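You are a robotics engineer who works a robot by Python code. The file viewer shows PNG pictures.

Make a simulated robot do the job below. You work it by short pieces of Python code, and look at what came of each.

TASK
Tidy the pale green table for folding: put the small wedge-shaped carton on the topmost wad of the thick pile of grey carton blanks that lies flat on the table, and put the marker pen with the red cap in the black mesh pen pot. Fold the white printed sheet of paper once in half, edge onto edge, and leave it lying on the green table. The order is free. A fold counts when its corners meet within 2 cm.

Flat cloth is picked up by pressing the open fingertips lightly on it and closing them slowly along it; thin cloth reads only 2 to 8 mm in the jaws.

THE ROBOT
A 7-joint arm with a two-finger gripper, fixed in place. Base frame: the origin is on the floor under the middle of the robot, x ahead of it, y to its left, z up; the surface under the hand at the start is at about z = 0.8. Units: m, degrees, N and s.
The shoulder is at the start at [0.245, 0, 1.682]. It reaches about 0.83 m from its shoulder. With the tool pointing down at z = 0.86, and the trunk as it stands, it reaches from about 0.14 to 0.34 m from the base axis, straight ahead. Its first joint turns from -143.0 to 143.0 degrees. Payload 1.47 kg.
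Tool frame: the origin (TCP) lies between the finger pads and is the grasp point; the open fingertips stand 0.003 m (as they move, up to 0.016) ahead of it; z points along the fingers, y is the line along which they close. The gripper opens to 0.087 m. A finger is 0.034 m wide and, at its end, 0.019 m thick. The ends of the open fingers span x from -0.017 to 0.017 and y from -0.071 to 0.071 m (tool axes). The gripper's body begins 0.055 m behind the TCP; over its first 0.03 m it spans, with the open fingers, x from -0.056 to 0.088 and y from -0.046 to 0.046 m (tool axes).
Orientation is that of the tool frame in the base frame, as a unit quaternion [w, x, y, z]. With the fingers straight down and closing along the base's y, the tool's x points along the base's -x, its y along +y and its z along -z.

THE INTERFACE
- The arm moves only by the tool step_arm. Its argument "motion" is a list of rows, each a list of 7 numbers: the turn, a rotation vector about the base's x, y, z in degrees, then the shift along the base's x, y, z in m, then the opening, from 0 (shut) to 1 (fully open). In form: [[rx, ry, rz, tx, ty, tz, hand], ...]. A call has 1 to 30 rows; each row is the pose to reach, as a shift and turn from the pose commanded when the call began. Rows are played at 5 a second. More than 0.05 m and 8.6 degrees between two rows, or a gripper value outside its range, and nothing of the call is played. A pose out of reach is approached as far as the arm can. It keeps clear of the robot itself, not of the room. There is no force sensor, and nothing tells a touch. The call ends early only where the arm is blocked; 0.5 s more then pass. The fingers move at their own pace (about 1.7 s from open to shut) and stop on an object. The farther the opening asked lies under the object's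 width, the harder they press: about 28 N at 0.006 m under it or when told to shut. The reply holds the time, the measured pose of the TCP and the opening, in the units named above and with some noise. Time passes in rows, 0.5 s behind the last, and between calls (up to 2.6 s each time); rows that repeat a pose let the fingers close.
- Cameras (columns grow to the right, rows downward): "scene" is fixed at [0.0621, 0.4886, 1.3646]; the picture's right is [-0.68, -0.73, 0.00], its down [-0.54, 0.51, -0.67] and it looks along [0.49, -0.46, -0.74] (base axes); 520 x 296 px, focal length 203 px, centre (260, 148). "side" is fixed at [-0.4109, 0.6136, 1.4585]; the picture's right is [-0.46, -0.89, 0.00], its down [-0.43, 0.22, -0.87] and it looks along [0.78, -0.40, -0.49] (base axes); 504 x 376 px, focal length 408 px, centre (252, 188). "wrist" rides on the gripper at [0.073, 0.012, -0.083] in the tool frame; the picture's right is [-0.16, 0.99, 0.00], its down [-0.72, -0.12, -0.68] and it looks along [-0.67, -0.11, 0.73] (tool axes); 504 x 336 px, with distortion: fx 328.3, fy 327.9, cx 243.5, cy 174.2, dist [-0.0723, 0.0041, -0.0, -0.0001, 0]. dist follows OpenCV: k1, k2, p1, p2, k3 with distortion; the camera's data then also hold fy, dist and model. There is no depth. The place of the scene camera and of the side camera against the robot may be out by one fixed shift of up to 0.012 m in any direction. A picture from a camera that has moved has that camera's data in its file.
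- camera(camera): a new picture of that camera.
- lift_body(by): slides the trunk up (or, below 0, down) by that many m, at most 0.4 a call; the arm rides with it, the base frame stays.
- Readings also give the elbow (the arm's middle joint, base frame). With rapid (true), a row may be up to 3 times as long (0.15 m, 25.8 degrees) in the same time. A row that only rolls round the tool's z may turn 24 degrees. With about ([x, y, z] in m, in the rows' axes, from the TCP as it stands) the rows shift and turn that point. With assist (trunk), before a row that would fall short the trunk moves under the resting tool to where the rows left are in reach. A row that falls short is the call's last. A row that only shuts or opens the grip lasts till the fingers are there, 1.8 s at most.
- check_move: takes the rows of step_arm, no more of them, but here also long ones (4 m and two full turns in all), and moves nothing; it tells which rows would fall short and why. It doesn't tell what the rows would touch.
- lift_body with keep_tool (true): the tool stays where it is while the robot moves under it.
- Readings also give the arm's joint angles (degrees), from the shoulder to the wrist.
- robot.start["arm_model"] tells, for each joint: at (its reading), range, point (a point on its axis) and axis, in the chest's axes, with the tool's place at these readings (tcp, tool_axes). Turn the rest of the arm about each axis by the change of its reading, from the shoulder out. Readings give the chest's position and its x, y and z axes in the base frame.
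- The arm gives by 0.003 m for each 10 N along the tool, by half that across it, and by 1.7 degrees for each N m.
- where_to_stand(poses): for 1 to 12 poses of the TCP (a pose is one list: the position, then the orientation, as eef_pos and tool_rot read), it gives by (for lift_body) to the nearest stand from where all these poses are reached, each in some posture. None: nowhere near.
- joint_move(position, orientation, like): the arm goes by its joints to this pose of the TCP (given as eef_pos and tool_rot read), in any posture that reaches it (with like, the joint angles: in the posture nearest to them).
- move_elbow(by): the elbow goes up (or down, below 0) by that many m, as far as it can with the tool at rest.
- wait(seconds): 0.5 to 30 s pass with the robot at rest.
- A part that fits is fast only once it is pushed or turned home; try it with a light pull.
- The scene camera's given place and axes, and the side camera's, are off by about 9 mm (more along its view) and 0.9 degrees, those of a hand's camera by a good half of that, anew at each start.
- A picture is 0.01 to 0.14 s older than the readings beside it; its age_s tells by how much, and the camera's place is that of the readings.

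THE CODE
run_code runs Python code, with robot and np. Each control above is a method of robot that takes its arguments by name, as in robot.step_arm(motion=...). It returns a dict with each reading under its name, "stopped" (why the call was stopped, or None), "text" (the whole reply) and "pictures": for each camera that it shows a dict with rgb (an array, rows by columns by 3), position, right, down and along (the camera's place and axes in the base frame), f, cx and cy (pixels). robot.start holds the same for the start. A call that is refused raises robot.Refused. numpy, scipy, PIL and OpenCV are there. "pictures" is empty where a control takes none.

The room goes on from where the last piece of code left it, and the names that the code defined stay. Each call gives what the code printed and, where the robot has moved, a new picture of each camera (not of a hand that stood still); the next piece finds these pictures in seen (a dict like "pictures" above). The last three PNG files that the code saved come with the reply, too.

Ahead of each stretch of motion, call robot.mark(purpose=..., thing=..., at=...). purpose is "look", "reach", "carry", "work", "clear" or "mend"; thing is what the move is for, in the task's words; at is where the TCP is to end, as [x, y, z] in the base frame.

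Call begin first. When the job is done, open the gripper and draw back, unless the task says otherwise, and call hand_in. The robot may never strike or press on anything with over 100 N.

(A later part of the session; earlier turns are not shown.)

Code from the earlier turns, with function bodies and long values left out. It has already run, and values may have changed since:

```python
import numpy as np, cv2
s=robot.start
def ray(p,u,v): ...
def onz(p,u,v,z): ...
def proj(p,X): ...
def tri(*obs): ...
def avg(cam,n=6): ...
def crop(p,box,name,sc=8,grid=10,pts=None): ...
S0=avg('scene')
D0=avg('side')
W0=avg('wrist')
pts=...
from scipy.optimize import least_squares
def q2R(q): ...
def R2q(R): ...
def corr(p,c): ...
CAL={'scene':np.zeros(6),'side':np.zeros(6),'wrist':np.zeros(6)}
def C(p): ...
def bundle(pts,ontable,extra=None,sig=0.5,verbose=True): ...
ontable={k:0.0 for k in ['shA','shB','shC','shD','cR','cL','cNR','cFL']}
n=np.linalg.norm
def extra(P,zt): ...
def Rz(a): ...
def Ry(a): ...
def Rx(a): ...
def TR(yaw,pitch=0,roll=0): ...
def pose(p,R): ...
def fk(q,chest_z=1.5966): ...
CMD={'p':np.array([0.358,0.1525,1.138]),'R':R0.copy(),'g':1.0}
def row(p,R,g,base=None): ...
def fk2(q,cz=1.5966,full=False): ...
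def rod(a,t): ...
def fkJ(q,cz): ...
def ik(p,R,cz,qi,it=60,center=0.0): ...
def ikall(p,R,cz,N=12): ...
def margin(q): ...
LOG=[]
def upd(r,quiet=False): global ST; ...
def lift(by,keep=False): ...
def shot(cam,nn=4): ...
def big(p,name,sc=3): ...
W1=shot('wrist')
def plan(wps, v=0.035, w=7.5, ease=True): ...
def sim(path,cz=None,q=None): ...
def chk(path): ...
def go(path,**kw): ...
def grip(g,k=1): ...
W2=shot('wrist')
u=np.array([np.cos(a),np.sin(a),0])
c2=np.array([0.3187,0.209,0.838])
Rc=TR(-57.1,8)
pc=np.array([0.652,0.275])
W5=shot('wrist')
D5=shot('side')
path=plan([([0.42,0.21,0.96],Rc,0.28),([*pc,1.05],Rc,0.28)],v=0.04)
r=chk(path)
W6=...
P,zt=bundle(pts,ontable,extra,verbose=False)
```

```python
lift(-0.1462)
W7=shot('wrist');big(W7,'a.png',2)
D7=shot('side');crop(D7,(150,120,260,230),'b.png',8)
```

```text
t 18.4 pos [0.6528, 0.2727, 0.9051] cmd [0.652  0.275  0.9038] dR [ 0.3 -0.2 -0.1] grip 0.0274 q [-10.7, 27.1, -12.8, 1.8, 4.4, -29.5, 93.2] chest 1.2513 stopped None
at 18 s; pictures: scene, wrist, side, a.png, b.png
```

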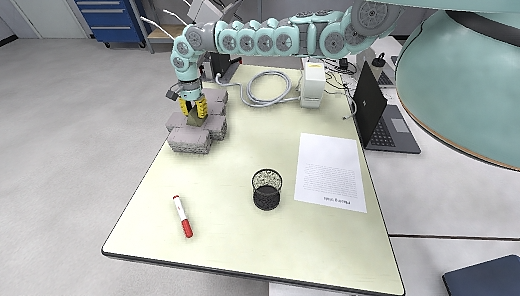

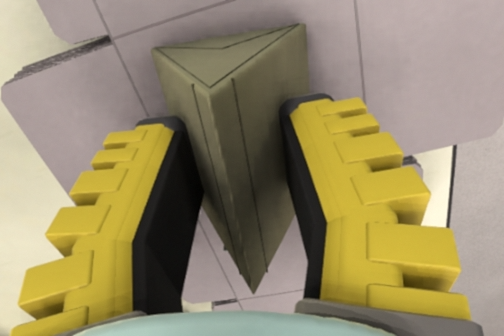

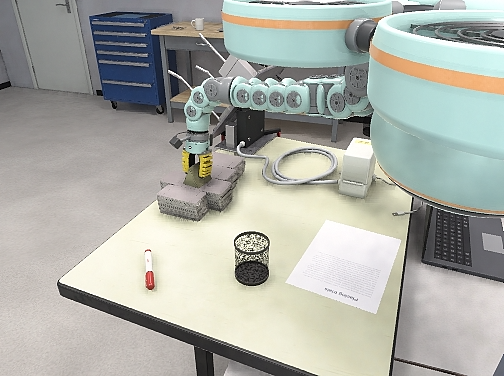

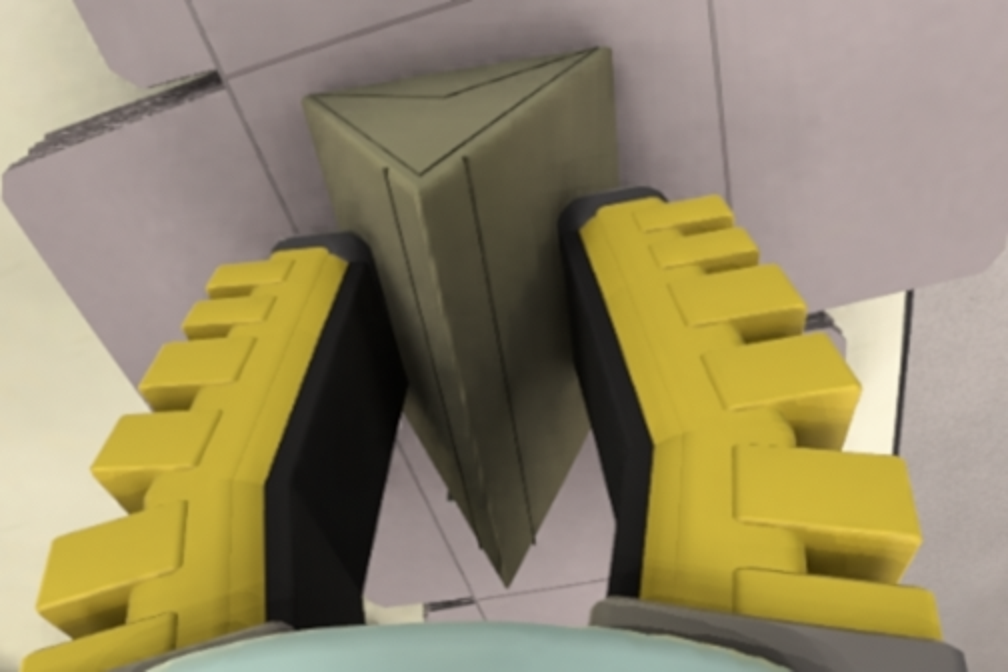

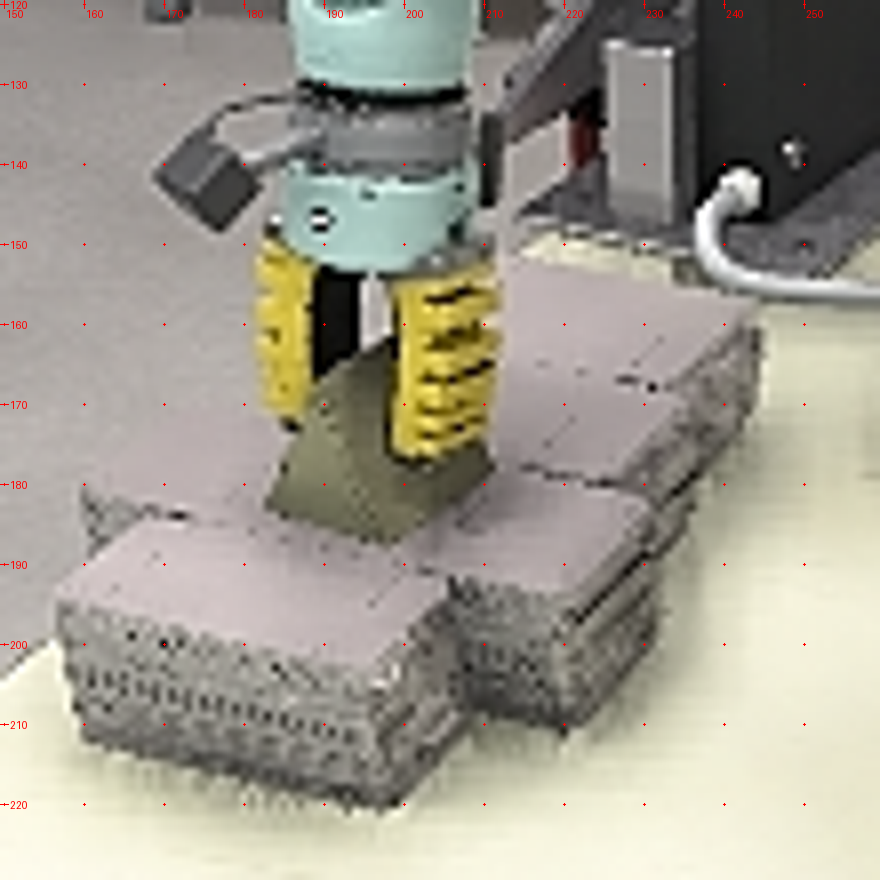

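```python
def toolcam(p,st):
    R=q2R(st['tool_rot']);q=dict(C(p));q['position']=R.T@(q['position']-st['eef_pos'])
    for k in('right','down','along'): q[k]=R.T@q[k]
    return q
TW=toolcam(W0,s);print(TW['position'],TW['right'],TW['down'],TW['along'])
def onx(u,v,x=0.017):
    o,d=ray(TW,u,v);return (o+d*(x-o[0])/d[0]).round(4)
crop(W0,(400,80,504,140),'a.png',10)
crop(W5,(120,80,350,150),'b.png',6)
crop(W0,(0,135,100,200),'c.png',10)
for x in (0.35,0.345):
  for roll in (0,4,8,12):
    for by in (-0.42,-0.46,-0.5):
        o=ikall([x,0.503,0.822],TR(-12.2,0,roll),1.5966+by,4)
        if o:
            q,ps=max(o,key=lambda a:margin(a[0]));print(x,roll,by,len(o),q.round(0),'m',margin(q).round(0),'minz',ps[:12,2].min().round(3))
  break
```

```text
[ 0.0706  0.0095 -0.0833] [-0.1578  0.9875 -0.005 ] [-0.7221 -0.1188 -0.6815] [-0.6735 -0.1039  0.7318]
0.35 4 -0.46 2 [-91.  31.   9.  -2.  -1. -27.  86.] m 17.0 minz 1.07
0.35 4 -0.5 1 [-65.  28.  -9.   6.  -3. -34.  95.] m 14.0 minz 1.013
0.35 8 -0.42 2 [-60.  24. -12.   5.  -8. -29.  95.] m 29.0 minz 1.049
0.35 8 -0.46 1 [ 84. -24. -13.  -9.   9.  33. -93.] m 0.0 minz 1.014
0.35 8 -0.5 3 [-104.   26.   18.    7.    8.  -34.   83.] m 15.0 minz 1.001
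0.35 12 -0.42 4 [-54.  22. -17.   8. -15. -30.  95.] m 28.0 minz 1.029
0.35 12 -0.46 2 [-56.  22. -17.  11. -15. -34.  93.] m 16.0 minz 0.996
0.35 12 -0.5 2 [-105.   23.   20.   11.   15.  -35.   86.] m 11.0 minz 0.976
at 18 s; pictures: a.png, b.png, c.png
```

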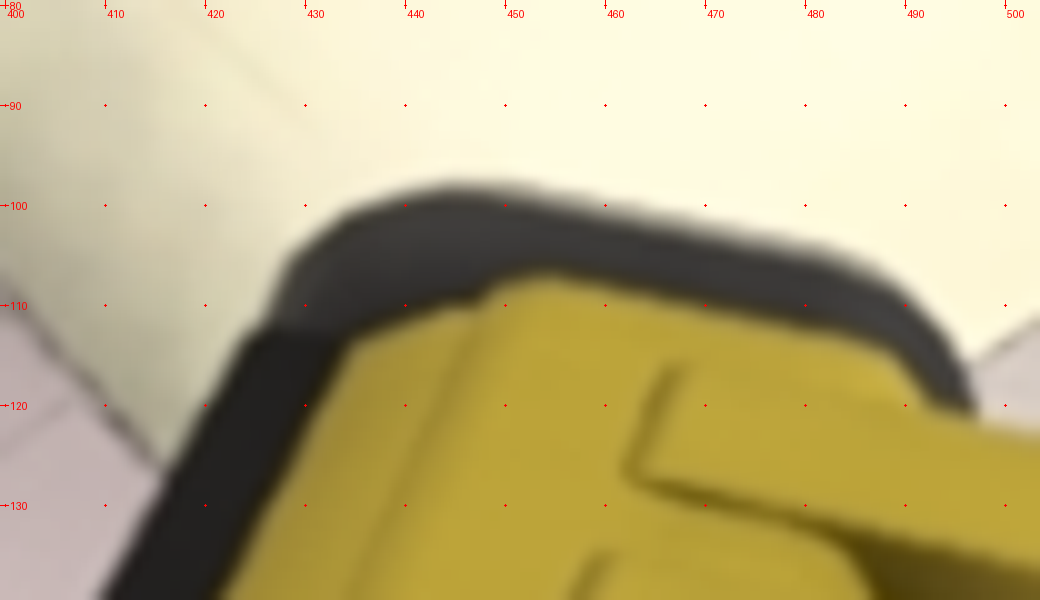

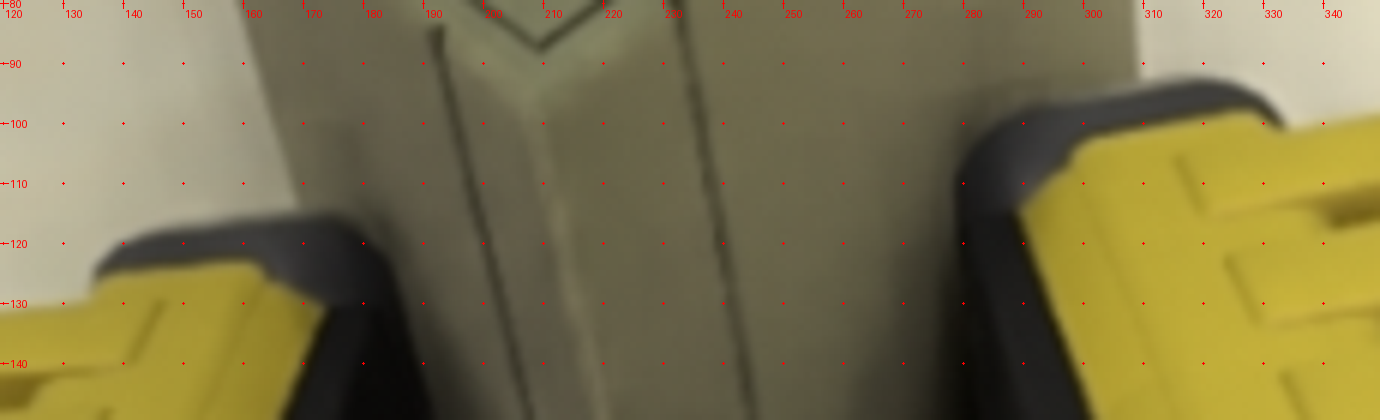

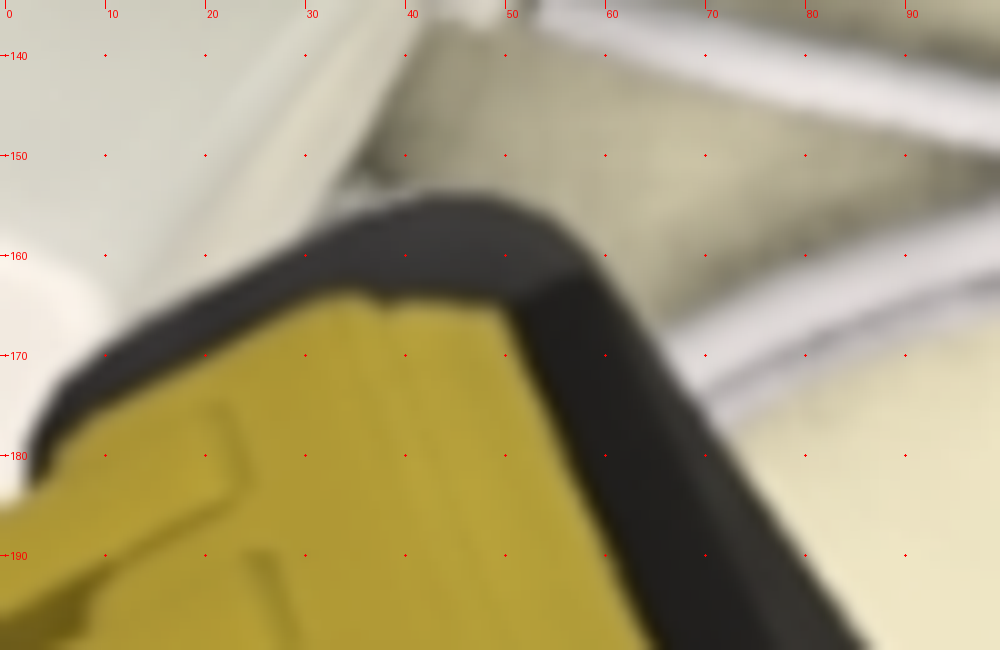

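```python
for x in (0.014,0.016):
    print('open R',[onx(*a,x) for a in [(426,111),(434,101),(445,97.5),(482,104.5),(497,120)]])
    print('open L',[onx(*a,x) for a in [(59,161),(47,153.5),(32,157.5),(9,170),(2,182)]])
    print('28 R',[onx(*a,x) for a in [(279,112),(290,98),(320,92.5),(334,101)]])
    print('28 L',[onx(*a,x) for a in [(186,128),(175,115),(145,118),(135,125)]])
for yaw in (-12,-40,-70):
  for pit in (70,80):
    for by in (-0.15,-0.2,-0.25,-0.3,-0.35):
        o=ikall([0.264,0.2815,0.93],TR(yaw,pit),1.5966+by,3)
        if o:
            q,ps=max(o,key=lambda a:margin(a[0]));print(yaw,pit,by,len(o),q.round(0),'m',margin(q).round(0),'minz',ps[:12,2].min().round(3))
```

```text
open R [array([ 0.014 ,  0.0535, -0.0045]), array([0.014 , 0.0578, 0.0001]), array([0.014 , 0.0616, 0.0012]), array([ 0.014 ,  0.0697, -0.0046]), array([ 0.014 ,  0.0696, -0.0124])]
open L [array([ 0.014 , -0.0589, -0.0051]), array([ 0.014 , -0.0657,  0.    ]), array([ 0.014, -0.071, -0.001]), array([ 0.014 , -0.0771, -0.0061]), array([ 0.014 , -0.0763, -0.0119])]
28 R [array([0.014 , 0.0121, 0.0049]), array([0.014 , 0.0164, 0.0124]), array([0.014 , 0.0264, 0.0133]), array([0.014 , 0.0296, 0.007 ])]
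28 L [array([ 0.014 , -0.0177,  0.0031]), array([ 0.014 , -0.0227,  0.012 ]), array([ 0.014 , -0.0337,  0.013 ]), array([ 0.014 , -0.0365,  0.0094])]
open R [array([ 0.016 ,  0.052 , -0.0072]), array([ 0.016 ,  0.0561, -0.0029]), array([ 0.016 ,  0.0597, -0.0018]), array([ 0.016 ,  0.0675, -0.0074]), array([ 0.016 ,  0.0674, -0.0149])]
open L [array([ 0.016 , -0.0564, -0.0079]), array([ 0.016 , -0.0631, -0.0029]), array([ 0.016 , -0.0682, -0.0039]), array([ 0.016 , -0.074 , -0.0089]), array([ 0.016 , -0.0733, -0.0144])]
28 R [array([0.016 , 0.012 , 0.0018]), array([0.016 , 0.0161, 0.009 ]), array([0.016 , 0.0258, 0.0098]), array([0.016 , 0.0289, 0.0038])]
28 L [array([ 0.016 , -0.0167,  0.    ]), array([ 0.016 , -0.0216,  0.0086]), array([ 0.016 , -0.0322,  0.0096]), array([ 0.016 , -0.0349,  0.0061])]
-12 70 -0.2 2 [ -85.    9.   20.    5.  -86.   36. -133.] m 9.0 minz 1.057
-12 70 -0.25 3 [  15.   17.  -29.   -8. -155.   27. -133.] m 9.0 minz 1.054
-12 70 -0.3 2 [-69.   5.  21.  18. 108. -37.  82.] m 7.0 minz 1.019
-12 70 -0.35 1 [-55.   6.  15.  22. 105. -39.  98.] m 0.0 minz 0.973
-12 80 -0.25 1 [ -84.    8.   21.    6.  -75.   39. -128.] m 0.0 minz 1.015
-12 80 -0.3 2 [ -80.    5.   23.   12.  -61.   38. -110.] m 4.0 minz 0.995
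-12 80 -0.35 2 [-78.   4.  27.  16. -50.  37. -98.] m 7.0 minz 0.98
-40 70 -0.15 1 [ -55.    2.    8.   12.  -92.   28. -124.] m 32.0 minz 1.048
-40 70 -0.2 2 [ -92.   -4.   23.   15.  -44.   22. -116.] m 25.0 minz 1.04
-40 70 -0.3 2 [-33.  -2.   2.  28.  78. -36.  99.] m 8.0 minz 0.977
-40 70 -0.35 1 [-49.  -2.  25.  29. 117. -25. 109.] m 22.0 minz 0.98
-40 80 -0.15 3 [ -43.    8.    4.    2. -100.   31. -148.] m 24.0 minz 1.027
-40 80 -0.2 3 [-55.   2.  10.  13.  99. -31.  59.] m 25.0 minz 1.006
-40 80 -0.25 3 [ -59.   -1.   15.   19.  -69.   29. -107.] m 31.0 minz 0.991
-40 80 -0.3 1 [-26.  -2.  -2.  25.  77. -38.  89.] m 2.0 minz 0.967
-40 80 -0.35 1 [-26.  -2.  -2.  28.  83. -39. 102.] m 0.0 minz 0.928
-70 70 -0.15 3 [ -48.   -5.    3.   18.  -88.   19. -117.] m 55.0 minz 1.039
-70 70 -0.2 2 [ 96. -21. -25.  25. -75. -32. -23.] m 8.0 minz 1.072
-70 70 -0.25 1 [-22. -11. -11.  30.  52. -32.  82.] m 21.0 minz 1.022
-70 70 -0.35 2 [-32. -10.  15.  37.  81. -22. 127.] m 0.0 minz 0.957
-70 80 -0.15 3 [ -75.   -4.    8.   12.  -40.   19. -145.] m 27.0 minz 1.012
-70 80 -0.2 2 [ -14.   -8.   -4.   21. -110.   30. -119.] m 28.0 minz 1.003
-70 80 -0.25 3 [ -62.   -9.   12.   25.  -62.   14. -108.] m 44.0 minz 0.987
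-70 80 -0.3 3 [-49. -10.  13.  30. 103. -16.  92.] m 30.0 minz 0.975
-70 80 -0.35 1 [-29. -12.  -1.  34.  76. -29. 104.] m 11.0 minz 0.938
at 18 s; pictures: none, as the robot has not moved
```

```python
Rp=TR(-12.2,0,5);gp=np.array([0.349,0.5032,0.824])
p0=CMD['p'].copy()
old=dict(CMD)
CMD['g']=0.55
pathA=plan([(p0+0.012*u+[0,0,0.03],Rc,0.55),(p0+0.04*u+[-0.01,0,0.055],TR(-54,6,1),0.55)],v=0.025)
q=sim(pathA)
CMD['p']=pathA[-1][0];CMD['R']=pathA[-1][1]
pathB=plan([([0.50,0.425,0.96],TR(-32,2,4),0.55),([gp[0],gp[1],0.945],Rp,0.55)],v=0.04)
sim(pathB,q=q)
CMD.update(old)
chk(pathA+pathB)
```

```text
sim rows 5 worst 0.0 q [ -4.  29. -22.   2.   4. -32. 102.] min arm z 1.158
sim rows 10 worst 0.0001 q [-58.  29. -14.   1.  -2. -29.  98.] min arm z 1.179
check: every row is in reach
at 18 s; pictures: scene, wrist, side
```

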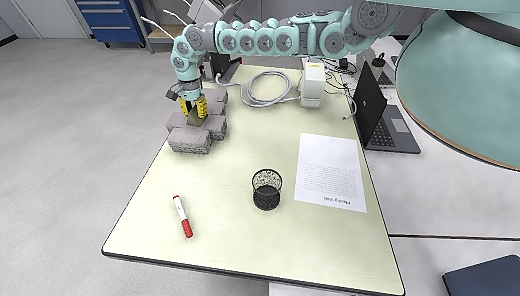

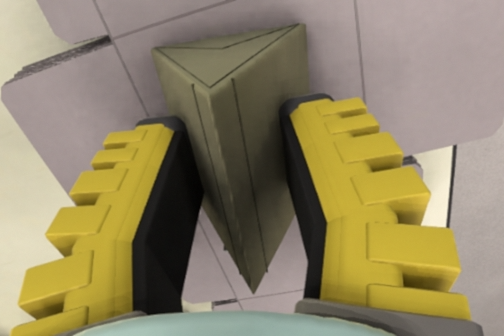

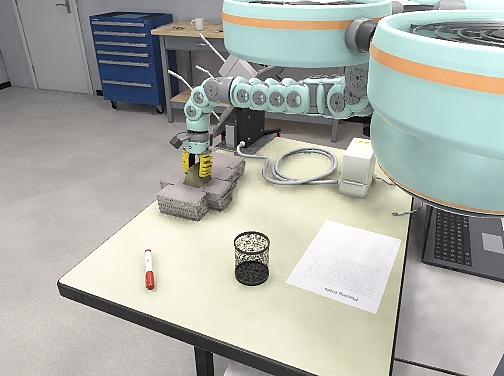

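```python
robot.mark(purpose='clear',thing='small wedge-shaped carton',at=pathA[-1][0].tolist())
grip(0.55)
if ST['grip_width']>0.04:
    go(pathA)
    robot.mark(purpose='reach',thing='marker pen with the red cap',at=gp.tolist())
    go(pathB)
W8=shot('wrist');big(W8,'a.png',3)
D8=shot('side');S8=shot('scene');big(D8,'b.png',3)
```

```text
t 19.1 pos [0.6508, 0.2743, 0.9051] cmd [0.652  0.275  0.9038] dR [ 0.3 -0.2 -0.1] grip 0.0488 q [-10.9, 27.1, -12.8, 1.7, 4.4, -29.5, 93.3] chest 1.2514 stopped None
t 20.5 pos [0.6202, 0.307, 0.9605] cmd [0.6203 0.3086 0.9588] dR [ 0.1 -0.2 -0.3] grip 0.0488 q [-1.8, 30.3, -23.2, 1.1, 6.1, -30.8, 103.0] chest 1.2487 stopped None
t 23.0 pos [0.3475, 0.5005, 0.9448] cmd [0.349  0.5032 0.945 ] dR [-0.3 -0.1  0. ] grip 0.0488 q [-55.6, 30.1, -15.6, 0.2, -0.8, -28.7, 98.9] chest 1.2487 stopped None
at 23 s; pictures: scene, wrist, side, a.png, b.png
```

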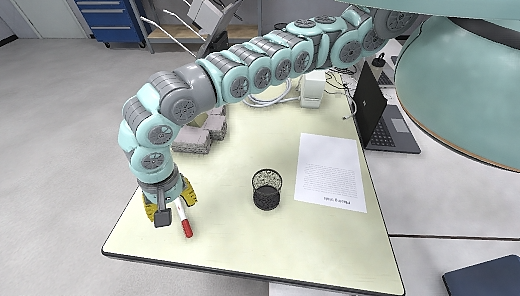

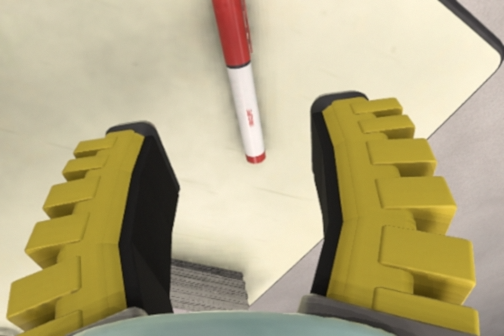

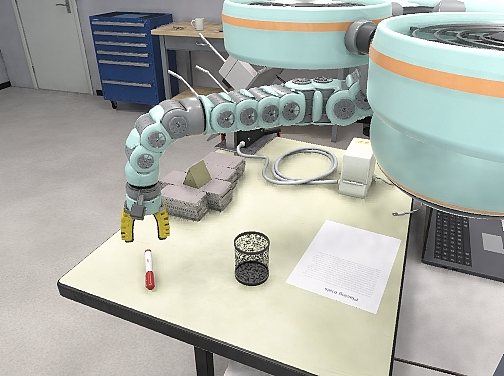

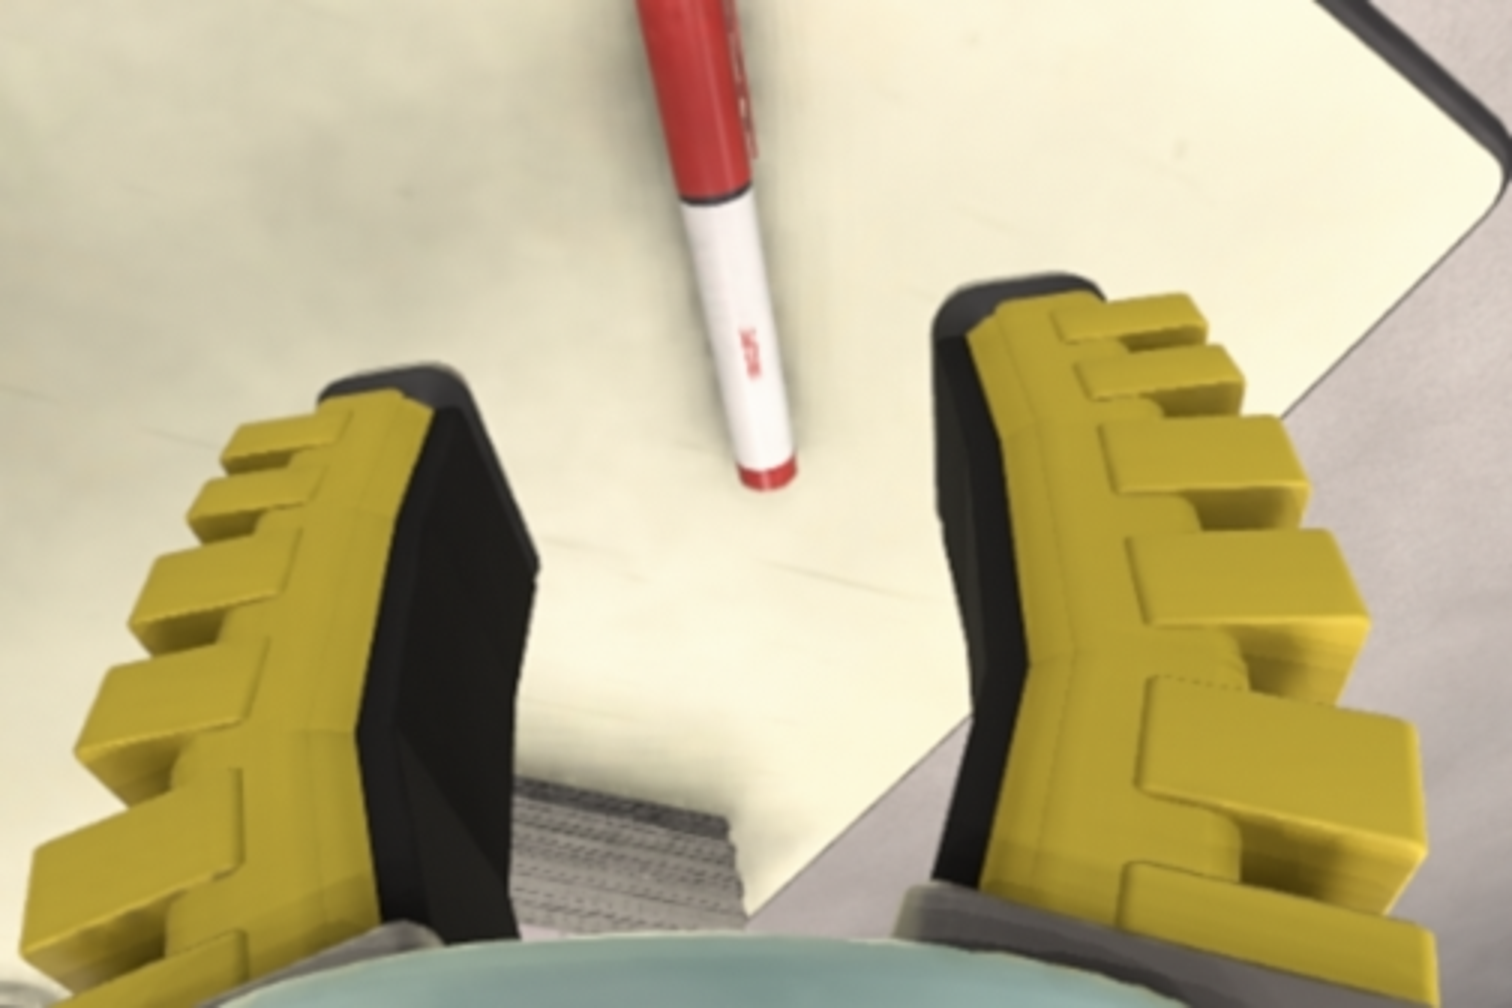

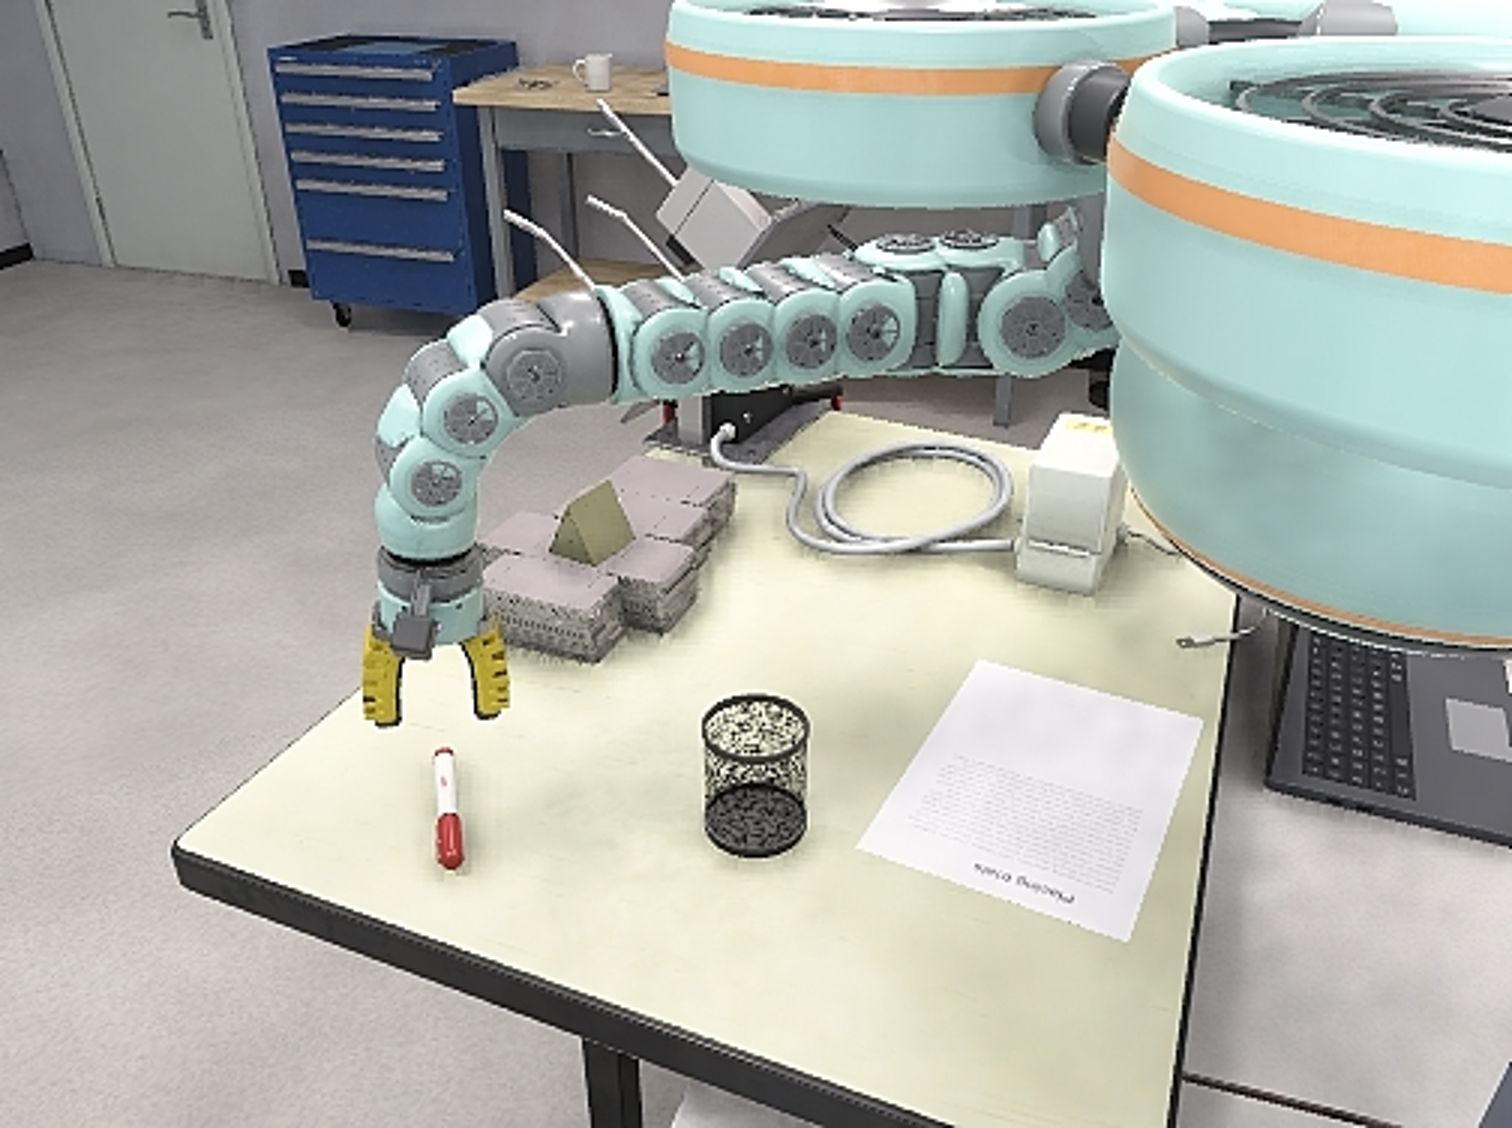

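```python
crop(W8,(200,0,290,170),'a.png',6)
pairs=[((434.3,114),(50,165)),((289.5,114.5),(173.3,130.3)),((462.5,127.5),(24,184.5))]
def symres(cal):
    R=q2R(s['tool_rot']);q=corr(W0,cal);q['position']=R.T@(q['position']-s['eef_pos'])
    for k in('right','down','along'): q[k]=R.T@q[k]
    out=[]
    for a,b in pairs:
        o1,d1=ray(q,*a);o2,d2=ray(q,*b);M=np.array([1,-1,1]);o2=o2*M;d2=d2*M
        A=np.zeros((3,3));bb=np.zeros(3)
        for o,d in((o1,d1),(o2,d2)):
            m=np.eye(3)-np.outer(d,d);A+=m;bb+=m@o
        X=np.linalg.solve(A,bb);c=np.cross(d1,d2);out.append((X,(o2-o1)@c/n(c)))
    return out
print(symres(CAL['wrist']));print(symres(np.zeros(6)))
print(W0['position'],s['eef_pos'])
for w,i in ((W1,0),(W2,1),(W8,-1)):
    st=LOG[i];R=q2R(st['tool_rot']);print(R.T@(w['position']-st['eef_pos']),R.T@w['along'])
```

```text
[(array([ 0.0284,  0.0434, -0.026 ]), np.float64(0.0001021604106442672)), (array([ 0.0288,  0.0137, -0.0197]), np.float64(-4.6821106514860006e-05)), (array([ 0.0304,  0.0448, -0.0342]), np.float64(0.00033401964320072853))]
[(array([ 0.0283,  0.0461, -0.023 ]), np.float64(0.00030204557377833157)), (array([ 0.0283,  0.0146, -0.0158]), np.float64(4.449986827274401e-06)), (array([ 0.0303,  0.0477, -0.0316]), np.float64(0.0005766548314747966))]
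[0.2853 0.1635 1.2218] [0.3582, 0.153, 1.138]
[ 0.0718  0.0115 -0.0835] [-0.6728 -0.1086  0.7318]
[ 0.0731  0.0127 -0.0835] [-0.672  -0.1066  0.7329]
[ 0.0719  0.0122 -0.0849] [-0.6721 -0.106   0.7329]
at 23 s; pictures: a.png
```

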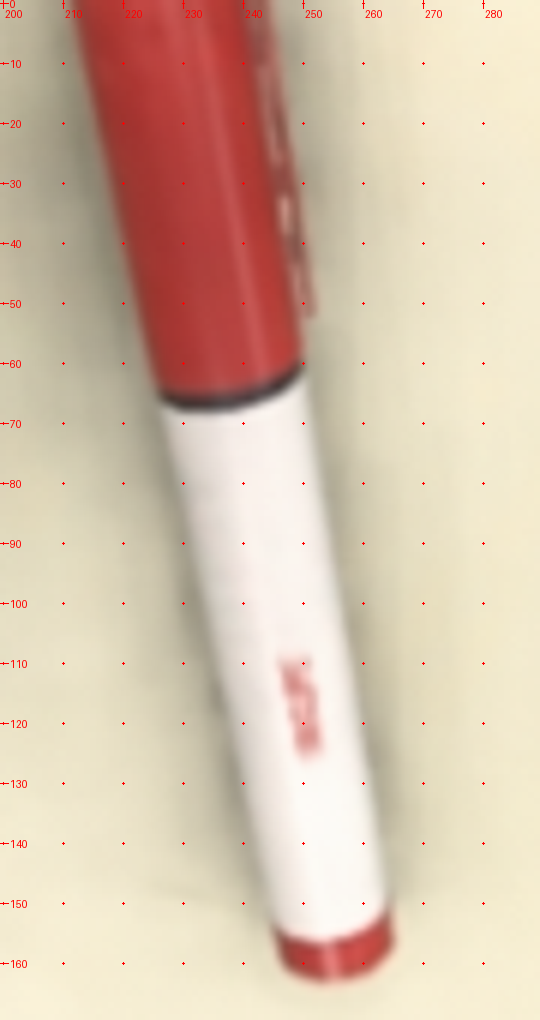

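```python
Rs=q2R(s['tool_rot'])
NOM=dict(W0);NOM['position']=np.array([0.0728,0.012,-0.0833])
al=np.array([-0.6722,-0.107,0.7326]);rt=np.array([-0.1575,0.9875,0]);dn=np.cross(al,rt)
NOM['right'],NOM['down'],NOM['along']=rt,dn,al
def onxc(cal,u,v,x):
    o,d=ray(corr(NOM,cal),u,v);return o+d*(x-o[0])/d[0]
def bundle(pts,ontable,extra=None,sig=0.5,verbose=True):
    names=list(pts);X0=[]
    for k in names:
        o=pts[k]
        X0.append(onz(*o[0],0.8) if (len(o)==1 or k in ontable) else tri(*o)[0])
    ws=[]
    for k in names:
        for p,_,_ in pts[k]:
            if p['cam']=='wrist' and not any(p is w for w in ws): ws.append(p)
    nw=len(ws);wi={id(w):i for i,w in enumerate(ws)}
    x0=np.concatenate([np.zeros(18),[0.8],np.ravel(X0),np.zeros(6*nw)])
    cams=['scene','side','wrist'];m=19+3*len(names)
    def res(x):
        cal={c:x[6*i:6*i+6] for i,c in enumerate(cams)};zt=x[18];P=dict(zip(names,x[19:m].reshape(-1,3)));r=[];cache={};dw=x[m:].reshape(-1,6)
        for k in names:
            for p,u,v in pts[k]:
                if id(p) not in cache: cache[id(p)]=corr(p,cal[p['cam']]+(dw[wi[id(p)]] if id(p) in wi else 0))
                r+=list((proj(cache[id(p)],P[k])-[u,v])/(sig*(1.4 if p['cam']=='wrist' else 1)))
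            if k in ontable: r.append((P[k][2]-zt-ontable[k])/0.0007)
        for c in cams:
            sg=(0.003,0.0055) if c=='wrist' else (0.007,0.009)
            r+=list(cal[c][:3]/sg[0])+list(cal[c][3:]/sg[1])
        r+=list((dw/[0.0007,0.0007,0.0007,0.002,0.002,0.002]).ravel())
        r.append((zt-0.8)/0.02)
        for a,b in pairs[:2]:
            A=onxc(cal['wrist'],*a,0.0155);B=onxc(cal['wrist'],*b,0.0155)
            r+=[(A[1]+B[1])/2/0.0005,(A[2]-B[2])/0.0007]
        if extra: r+=extra(P,zt)
        return np.array(r)
    sol=least_squares(res,x0,loss='soft_l1',x_scale=0.01)
    x=sol.x
    for i,c in enumerate(cams): CAL[c]=x[6*i:6*i+6]
    P=dict(zip(names,x[19:m].reshape(-1,3)))
    cov=np.linalg.pinv(sol.jac.T@sol.jac)
    print('cost',sol.cost,'zt',x[18],'+-',np.sqrt(cov[18,18]))
    for c in cams: print(c,CAL[c][:3],np.degrees(CAL[c][3:]))
    if verbose:
        for i,k in enumerate(names): print(k,P[k],'sd',np.sqrt(np.diag(cov)[19+3*i:22+3*i]).round(4),[np.round(proj(C(p),P[k])-[u,v],1).tolist() for p,u,v in pts[k]])
    return P,x[18]
pts['penLogo']=[(W8,249.7,117),(S0,178.4,207.7),(D0,147.5,259.9)]
ontable['penLogo']=0.0175
pts['pilex'].append((W7,111.3,38.3))
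P,zt=bundle(pts,ontable,extra)
for u_,v_ in [(226.8,0),(238,63),(254.7,154),(255.5,157)]: print(onz(C(W8),u_,v_,zt+0.0095))
```

```text
cost 12.597170179079528 zt 0.8043888522712825 +- 0.0037853853373749176
scene [-0.0029  0.001  -0.0049] [-0.527  -0.4795  0.2418]
side [-0.0088 -0.0037  0.0036] [-0.0115 -0.3521 -0.0661]
wrist [0.0009 0.0013 0.0027] [-0.1696  0.0331  0.2285]
shA [ 0.382  -0.0162  0.8047] sd [0.002  0.0017 0.0038] [[0.1, 0.1], [0.0, 0.3], [0.5, 0.3], [-0.2, 0.1]]
shB [ 0.2107 -0.1384  0.8043] sd [0.0022 0.0019 0.0038] [[-0.0, 0.0], [0.0, -0.1]]
shC [0.038  0.1035 0.8044] sd [0.0023 0.0021 0.0038] [[-0.2, -0.0], [-0.1, -0.1]]
shD [0.2094 0.2258 0.8044] sd [0.0023 0.0017 0.0038] [[0.0, 0.1], [0.2, -0.1]]
ridgeFar [0.4203 0.1302 0.8658] sd [0.0022 0.0011 0.0039] [[-0.0, -0.3], [0.2, -0.0], [0.4, 0.1], [-0.2, 0.4]]
cR [0.3947 0.1171 0.8044] sd [0.002  0.0013 0.0038] [[-0.1, 0.2], [0.1, 0.1], [0.6, -0.2], [-0.3, 0.7]]
cL [0.4163 0.2045 0.8043] sd [0.0021 0.0013 0.0038] [[-0.1, 0.1], [0.4, -0.6], [-0.4, 0.9]]
pile1 [0.5338 0.3227 0.8715] sd [0.0021 0.0019 0.0039] [[-0.5, 0.4], [-0.3, 0.1], [-0.8, -0.2]]
pile2 [0.746  0.0694 0.8705] sd [0.0028 0.0019 0.0039] [[0.1, 0.1], [-0.1, -0.0], [0.3, -0.0]]
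pile3 [0.8436 0.1534 0.8705] sd [0.0044 0.0028 0.0039] [[0.1, 0.0], [-0.1, -0.0]]
pile4 [0.6325 0.4052 0.8704] sd [0.0032 0.002  0.0039] [[-0.0, 0.2], [0.0, -0.2]]
pile5 [0.7104 0.3755 0.8705] sd [0.0034 0.0021 0.0039] [[-0.0, -0.0], [0.0, 0.0]]
pilex [0.5947 0.2826 0.8699] sd [0.0013 0.0016 0.0036] [[0.8, 0.1], [-0.5, -0.3], [0.4, 0.2], [-0.5, -0.0]]
piley [0.6491 0.2171 0.8704] sd [0.0023 0.0016 0.0039] [[0.2, 0.0], [0.2, 0.1], [0.6, 0.2]]
potTop [0.268  0.2827 0.8992] sd [0.0031 0.0021 0.0045] [[0.1, -0.1], [-0.1, 0.1]]
potBot [0.268  0.2827 0.8089] sd [0.0031 0.0021 0.0049] [[0.1, -0.0], [-0.1, 0.0]]
penEnd [0.4601 0.4818 0.8135] sd [0.0033 0.0019 0.0038] [[-0.2, -0.3], [0.1, 0.5]]
penCap [0.3269 0.5106 0.8143] sd [0.0029 0.0018 0.0038] [[-0.1, 0.2], [0.1, -0.2]]
cNR [0.3645 0.1788 0.8043] sd [0.0021 0.0013 0.0038] [[0.4, -0.1], [-0.1, 0.7]]
cFL [0.447  0.143  0.8044] sd [0.0022 0.0015 0.0038] [[0.4, 0.0]]
ridgeNear [0.3891 0.192  0.8664] sd [0.0023 0.0012 0.0041] [[-0.3, 0.7], [-0.1, -0.1]]
pilez [0.7179 0.274  0.8704] sd [0.0014 0.0018 0.0038] [[0.5, -0.0], [-0.1, 0.2], [-0.6, -0.2], [0.5, 0.2]]
penLogo [0.4126 0.4934 0.8219] sd [0.0024 0.0015 0.0038] [[-0.2, -0.5], [-0.0, -0.2], [-0.1, -0.1]]
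[0.334  0.5092 0.8139]
[0.3741 0.5003 0.8139]
[0.4545 0.4832 0.8139]
[0.4579 0.4826 0.8139]
at 23 s; pictures: none, as the robot has not moved
```

```python
gp=np.array([0.354,0.5052,0.8235])
robot.mark(purpose='reach',thing='marker pen with the red cap',at=gp.tolist())
lift(-0.10)
W9=shot('wrist');big(W9,'a.png',3)
D9=shot('side');crop(D9,(110,220,190,310),'b.png',10)
```

```text
t 24.7 pos [0.3474, 0.5006, 0.8464] cmd [0.349  0.5032 0.845 ] dR [-0.2 -0.   0. ] grip 0.0488 q [-55.0, 30.1, -16.0, 0.1, -0.7, -28.7, 99.2] chest 1.1492 stopped None
at 25 s; pictures: scene, wrist, side, a.png, b.png
```

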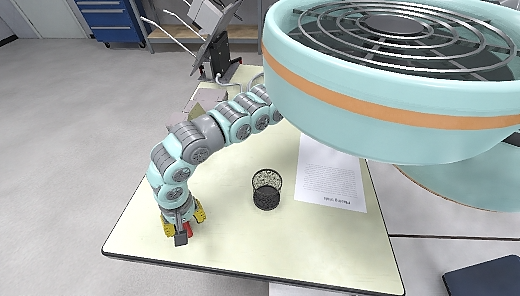

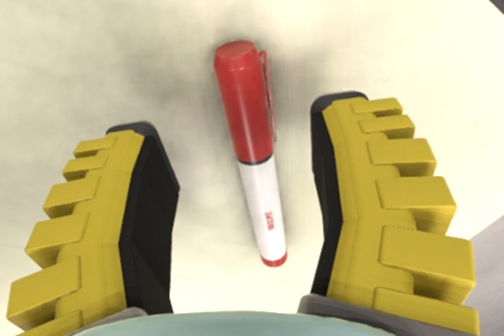

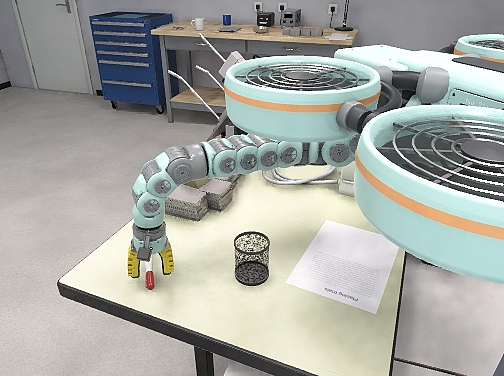

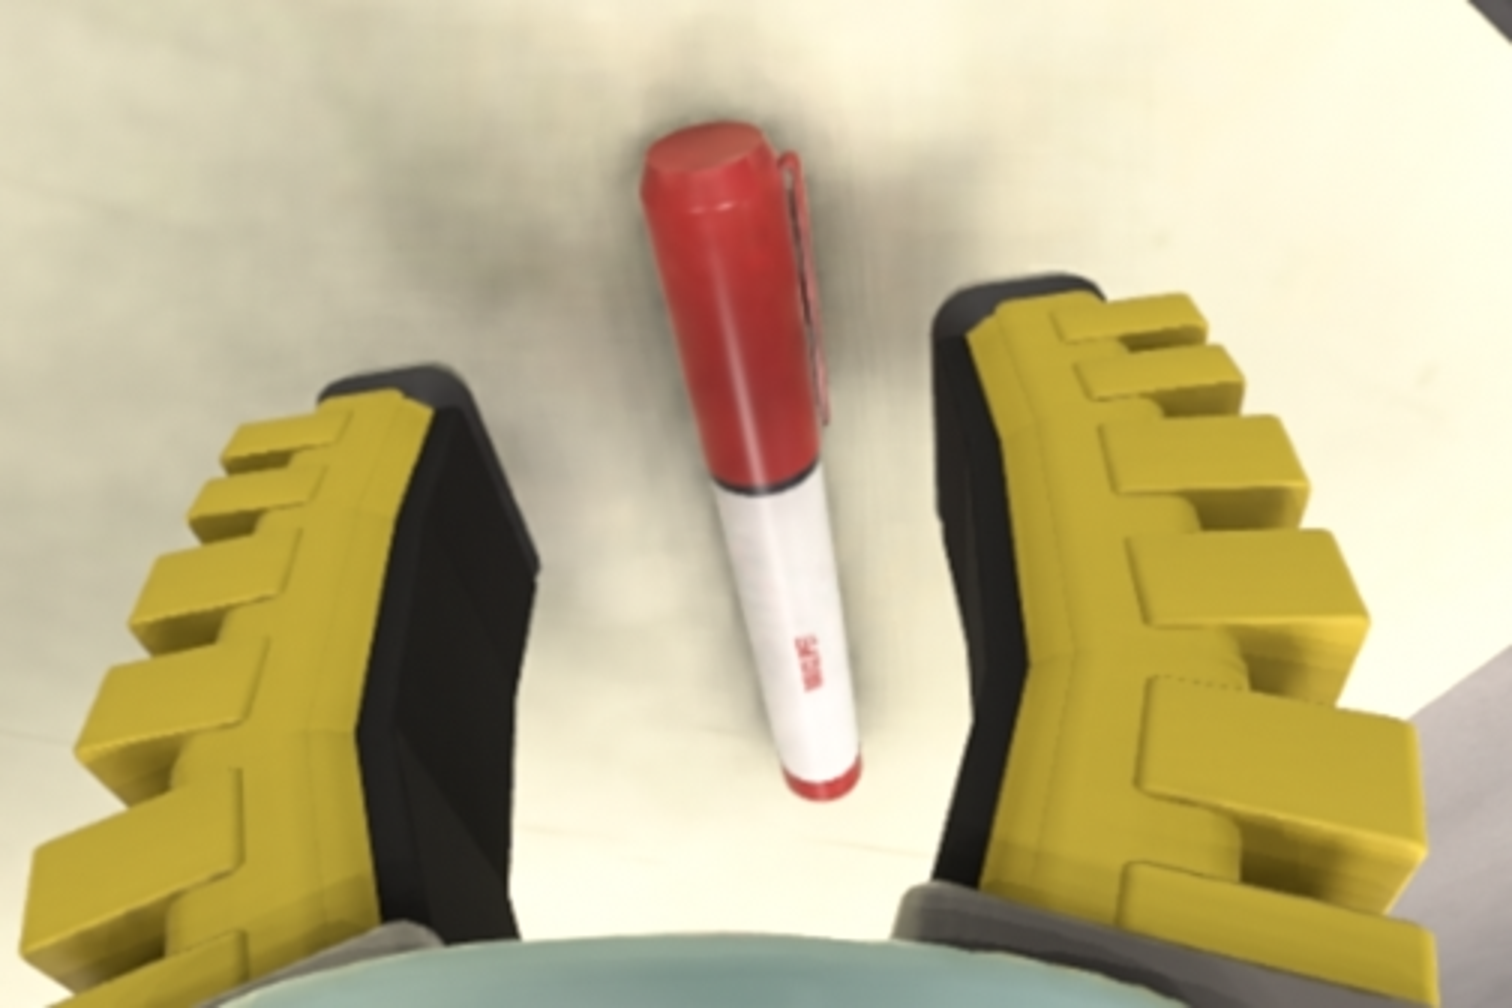

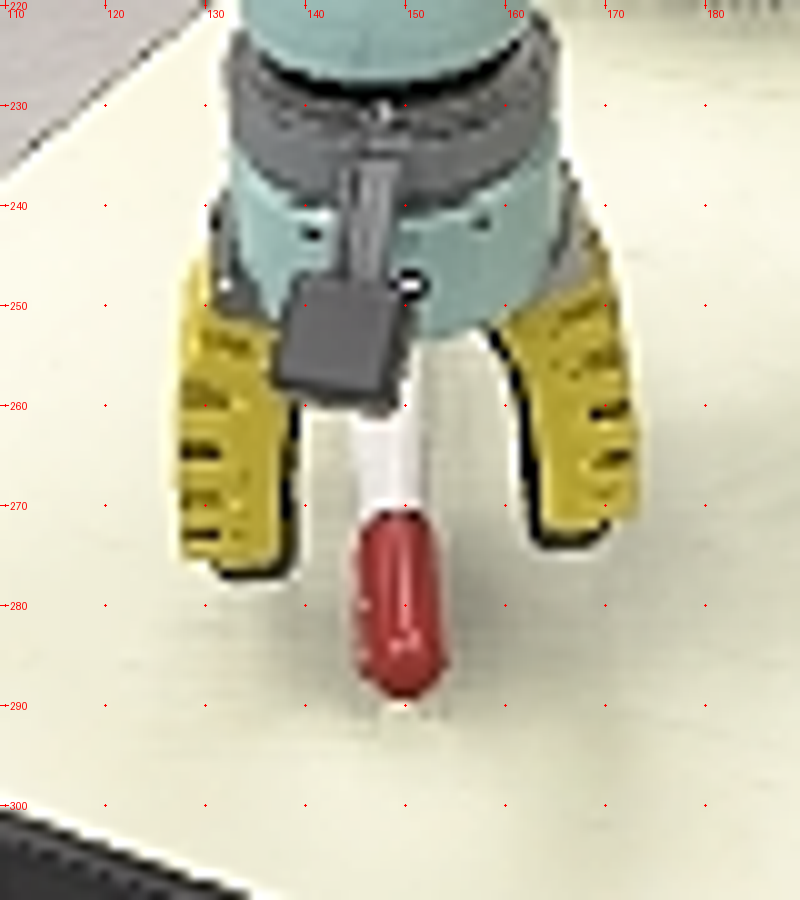

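```python
pts['penLogo'].append((W9,268.9,220.7))
P,zt=bundle(pts,ontable,extra,verbose=False)
print(P['penLogo'],tri((C(W8),249.7,117),(C(W9),268.9,220.7)))
for u_,v_ in [(235.3,48.5),(255,156),(273.7,259)]: print(onz(C(W9),u_,v_,zt+0.0095))
print('cap width',n(onz(C(W9),214,65,zt+0.0095)-onz(C(W9),260,58,zt+0.0095)))
print([onxc(CAL['wrist'],*a,0.0155) for a in [(445,97.5),(47,153.5),(320,92.5),(145,118),(350,90.5),(145,121)]])
```

```text
cost 13.087544553776596 zt 0.803823107725288 +- 0.003641140985132817
scene [-0.0024  0.0014 -0.0047] [-0.5183 -0.493   0.2133]
side [-0.0082 -0.0031  0.0034] [-0.0065 -0.3714 -0.0905]
wrist [0.001  0.0013 0.0026] [-0.1312  0.0124  0.2014]
[0.4122 0.4932 0.8212] (array([0.4152, 0.4926, 0.8181]), [np.float64(0.00032695049780408577), np.float64(0.00032695049780415457)])
[0.3244 0.5107 0.8133]
[0.374  0.5    0.8133]
[0.459  0.4816 0.8133]
cap width 0.017027616719524477
[array([ 0.0155,  0.0622, -0.0012]), array([ 0.0155, -0.0602, -0.0022]), array([0.0155, 0.0284, 0.0104]), array([ 0.0155, -0.0294,  0.0102]), array([0.0155, 0.0376, 0.0092]), array([ 0.0155, -0.0289,  0.0083])]
at 25 s; pictures: none, as the robot has not moved
```

```python
gp=np.array([0.3545,0.5062,0.8218])
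path=plan([(gp,Rp,0.45)],v=0.012)
r=chk(path)
if 'every row' in r['text']:
    go(path)
    grip(0.08)
W10=shot('wrist');big(W10,'a.png',3)
D10=shot('side');crop(D10,(110,220,190,310),'b.png',10)
```

```text
check: every row is in reach
t 25.8 pos [0.3539, 0.5043, 0.8222] cmd [0.3545 0.5062 0.8218] dR [-0.1  0.1  0. ] grip 0.0412 q [-63.5, 28.9, -9.7, 0.4, -1.6, -27.9, 95.1] chest 1.1492 stopped None
t 27.4 pos [0.3547, 0.5057, 0.8246] cmd [0.3545 0.5062 0.8218] dR [ 0.1 -0.2  0. ] grip 0.0096 q [-62.5, 28.9, -10.4, 0.4, -1.7, -27.9, 95.6] chest 1.1492 stopped None
at 27 s; pictures: scene, wrist, side, a.png, b.png
```

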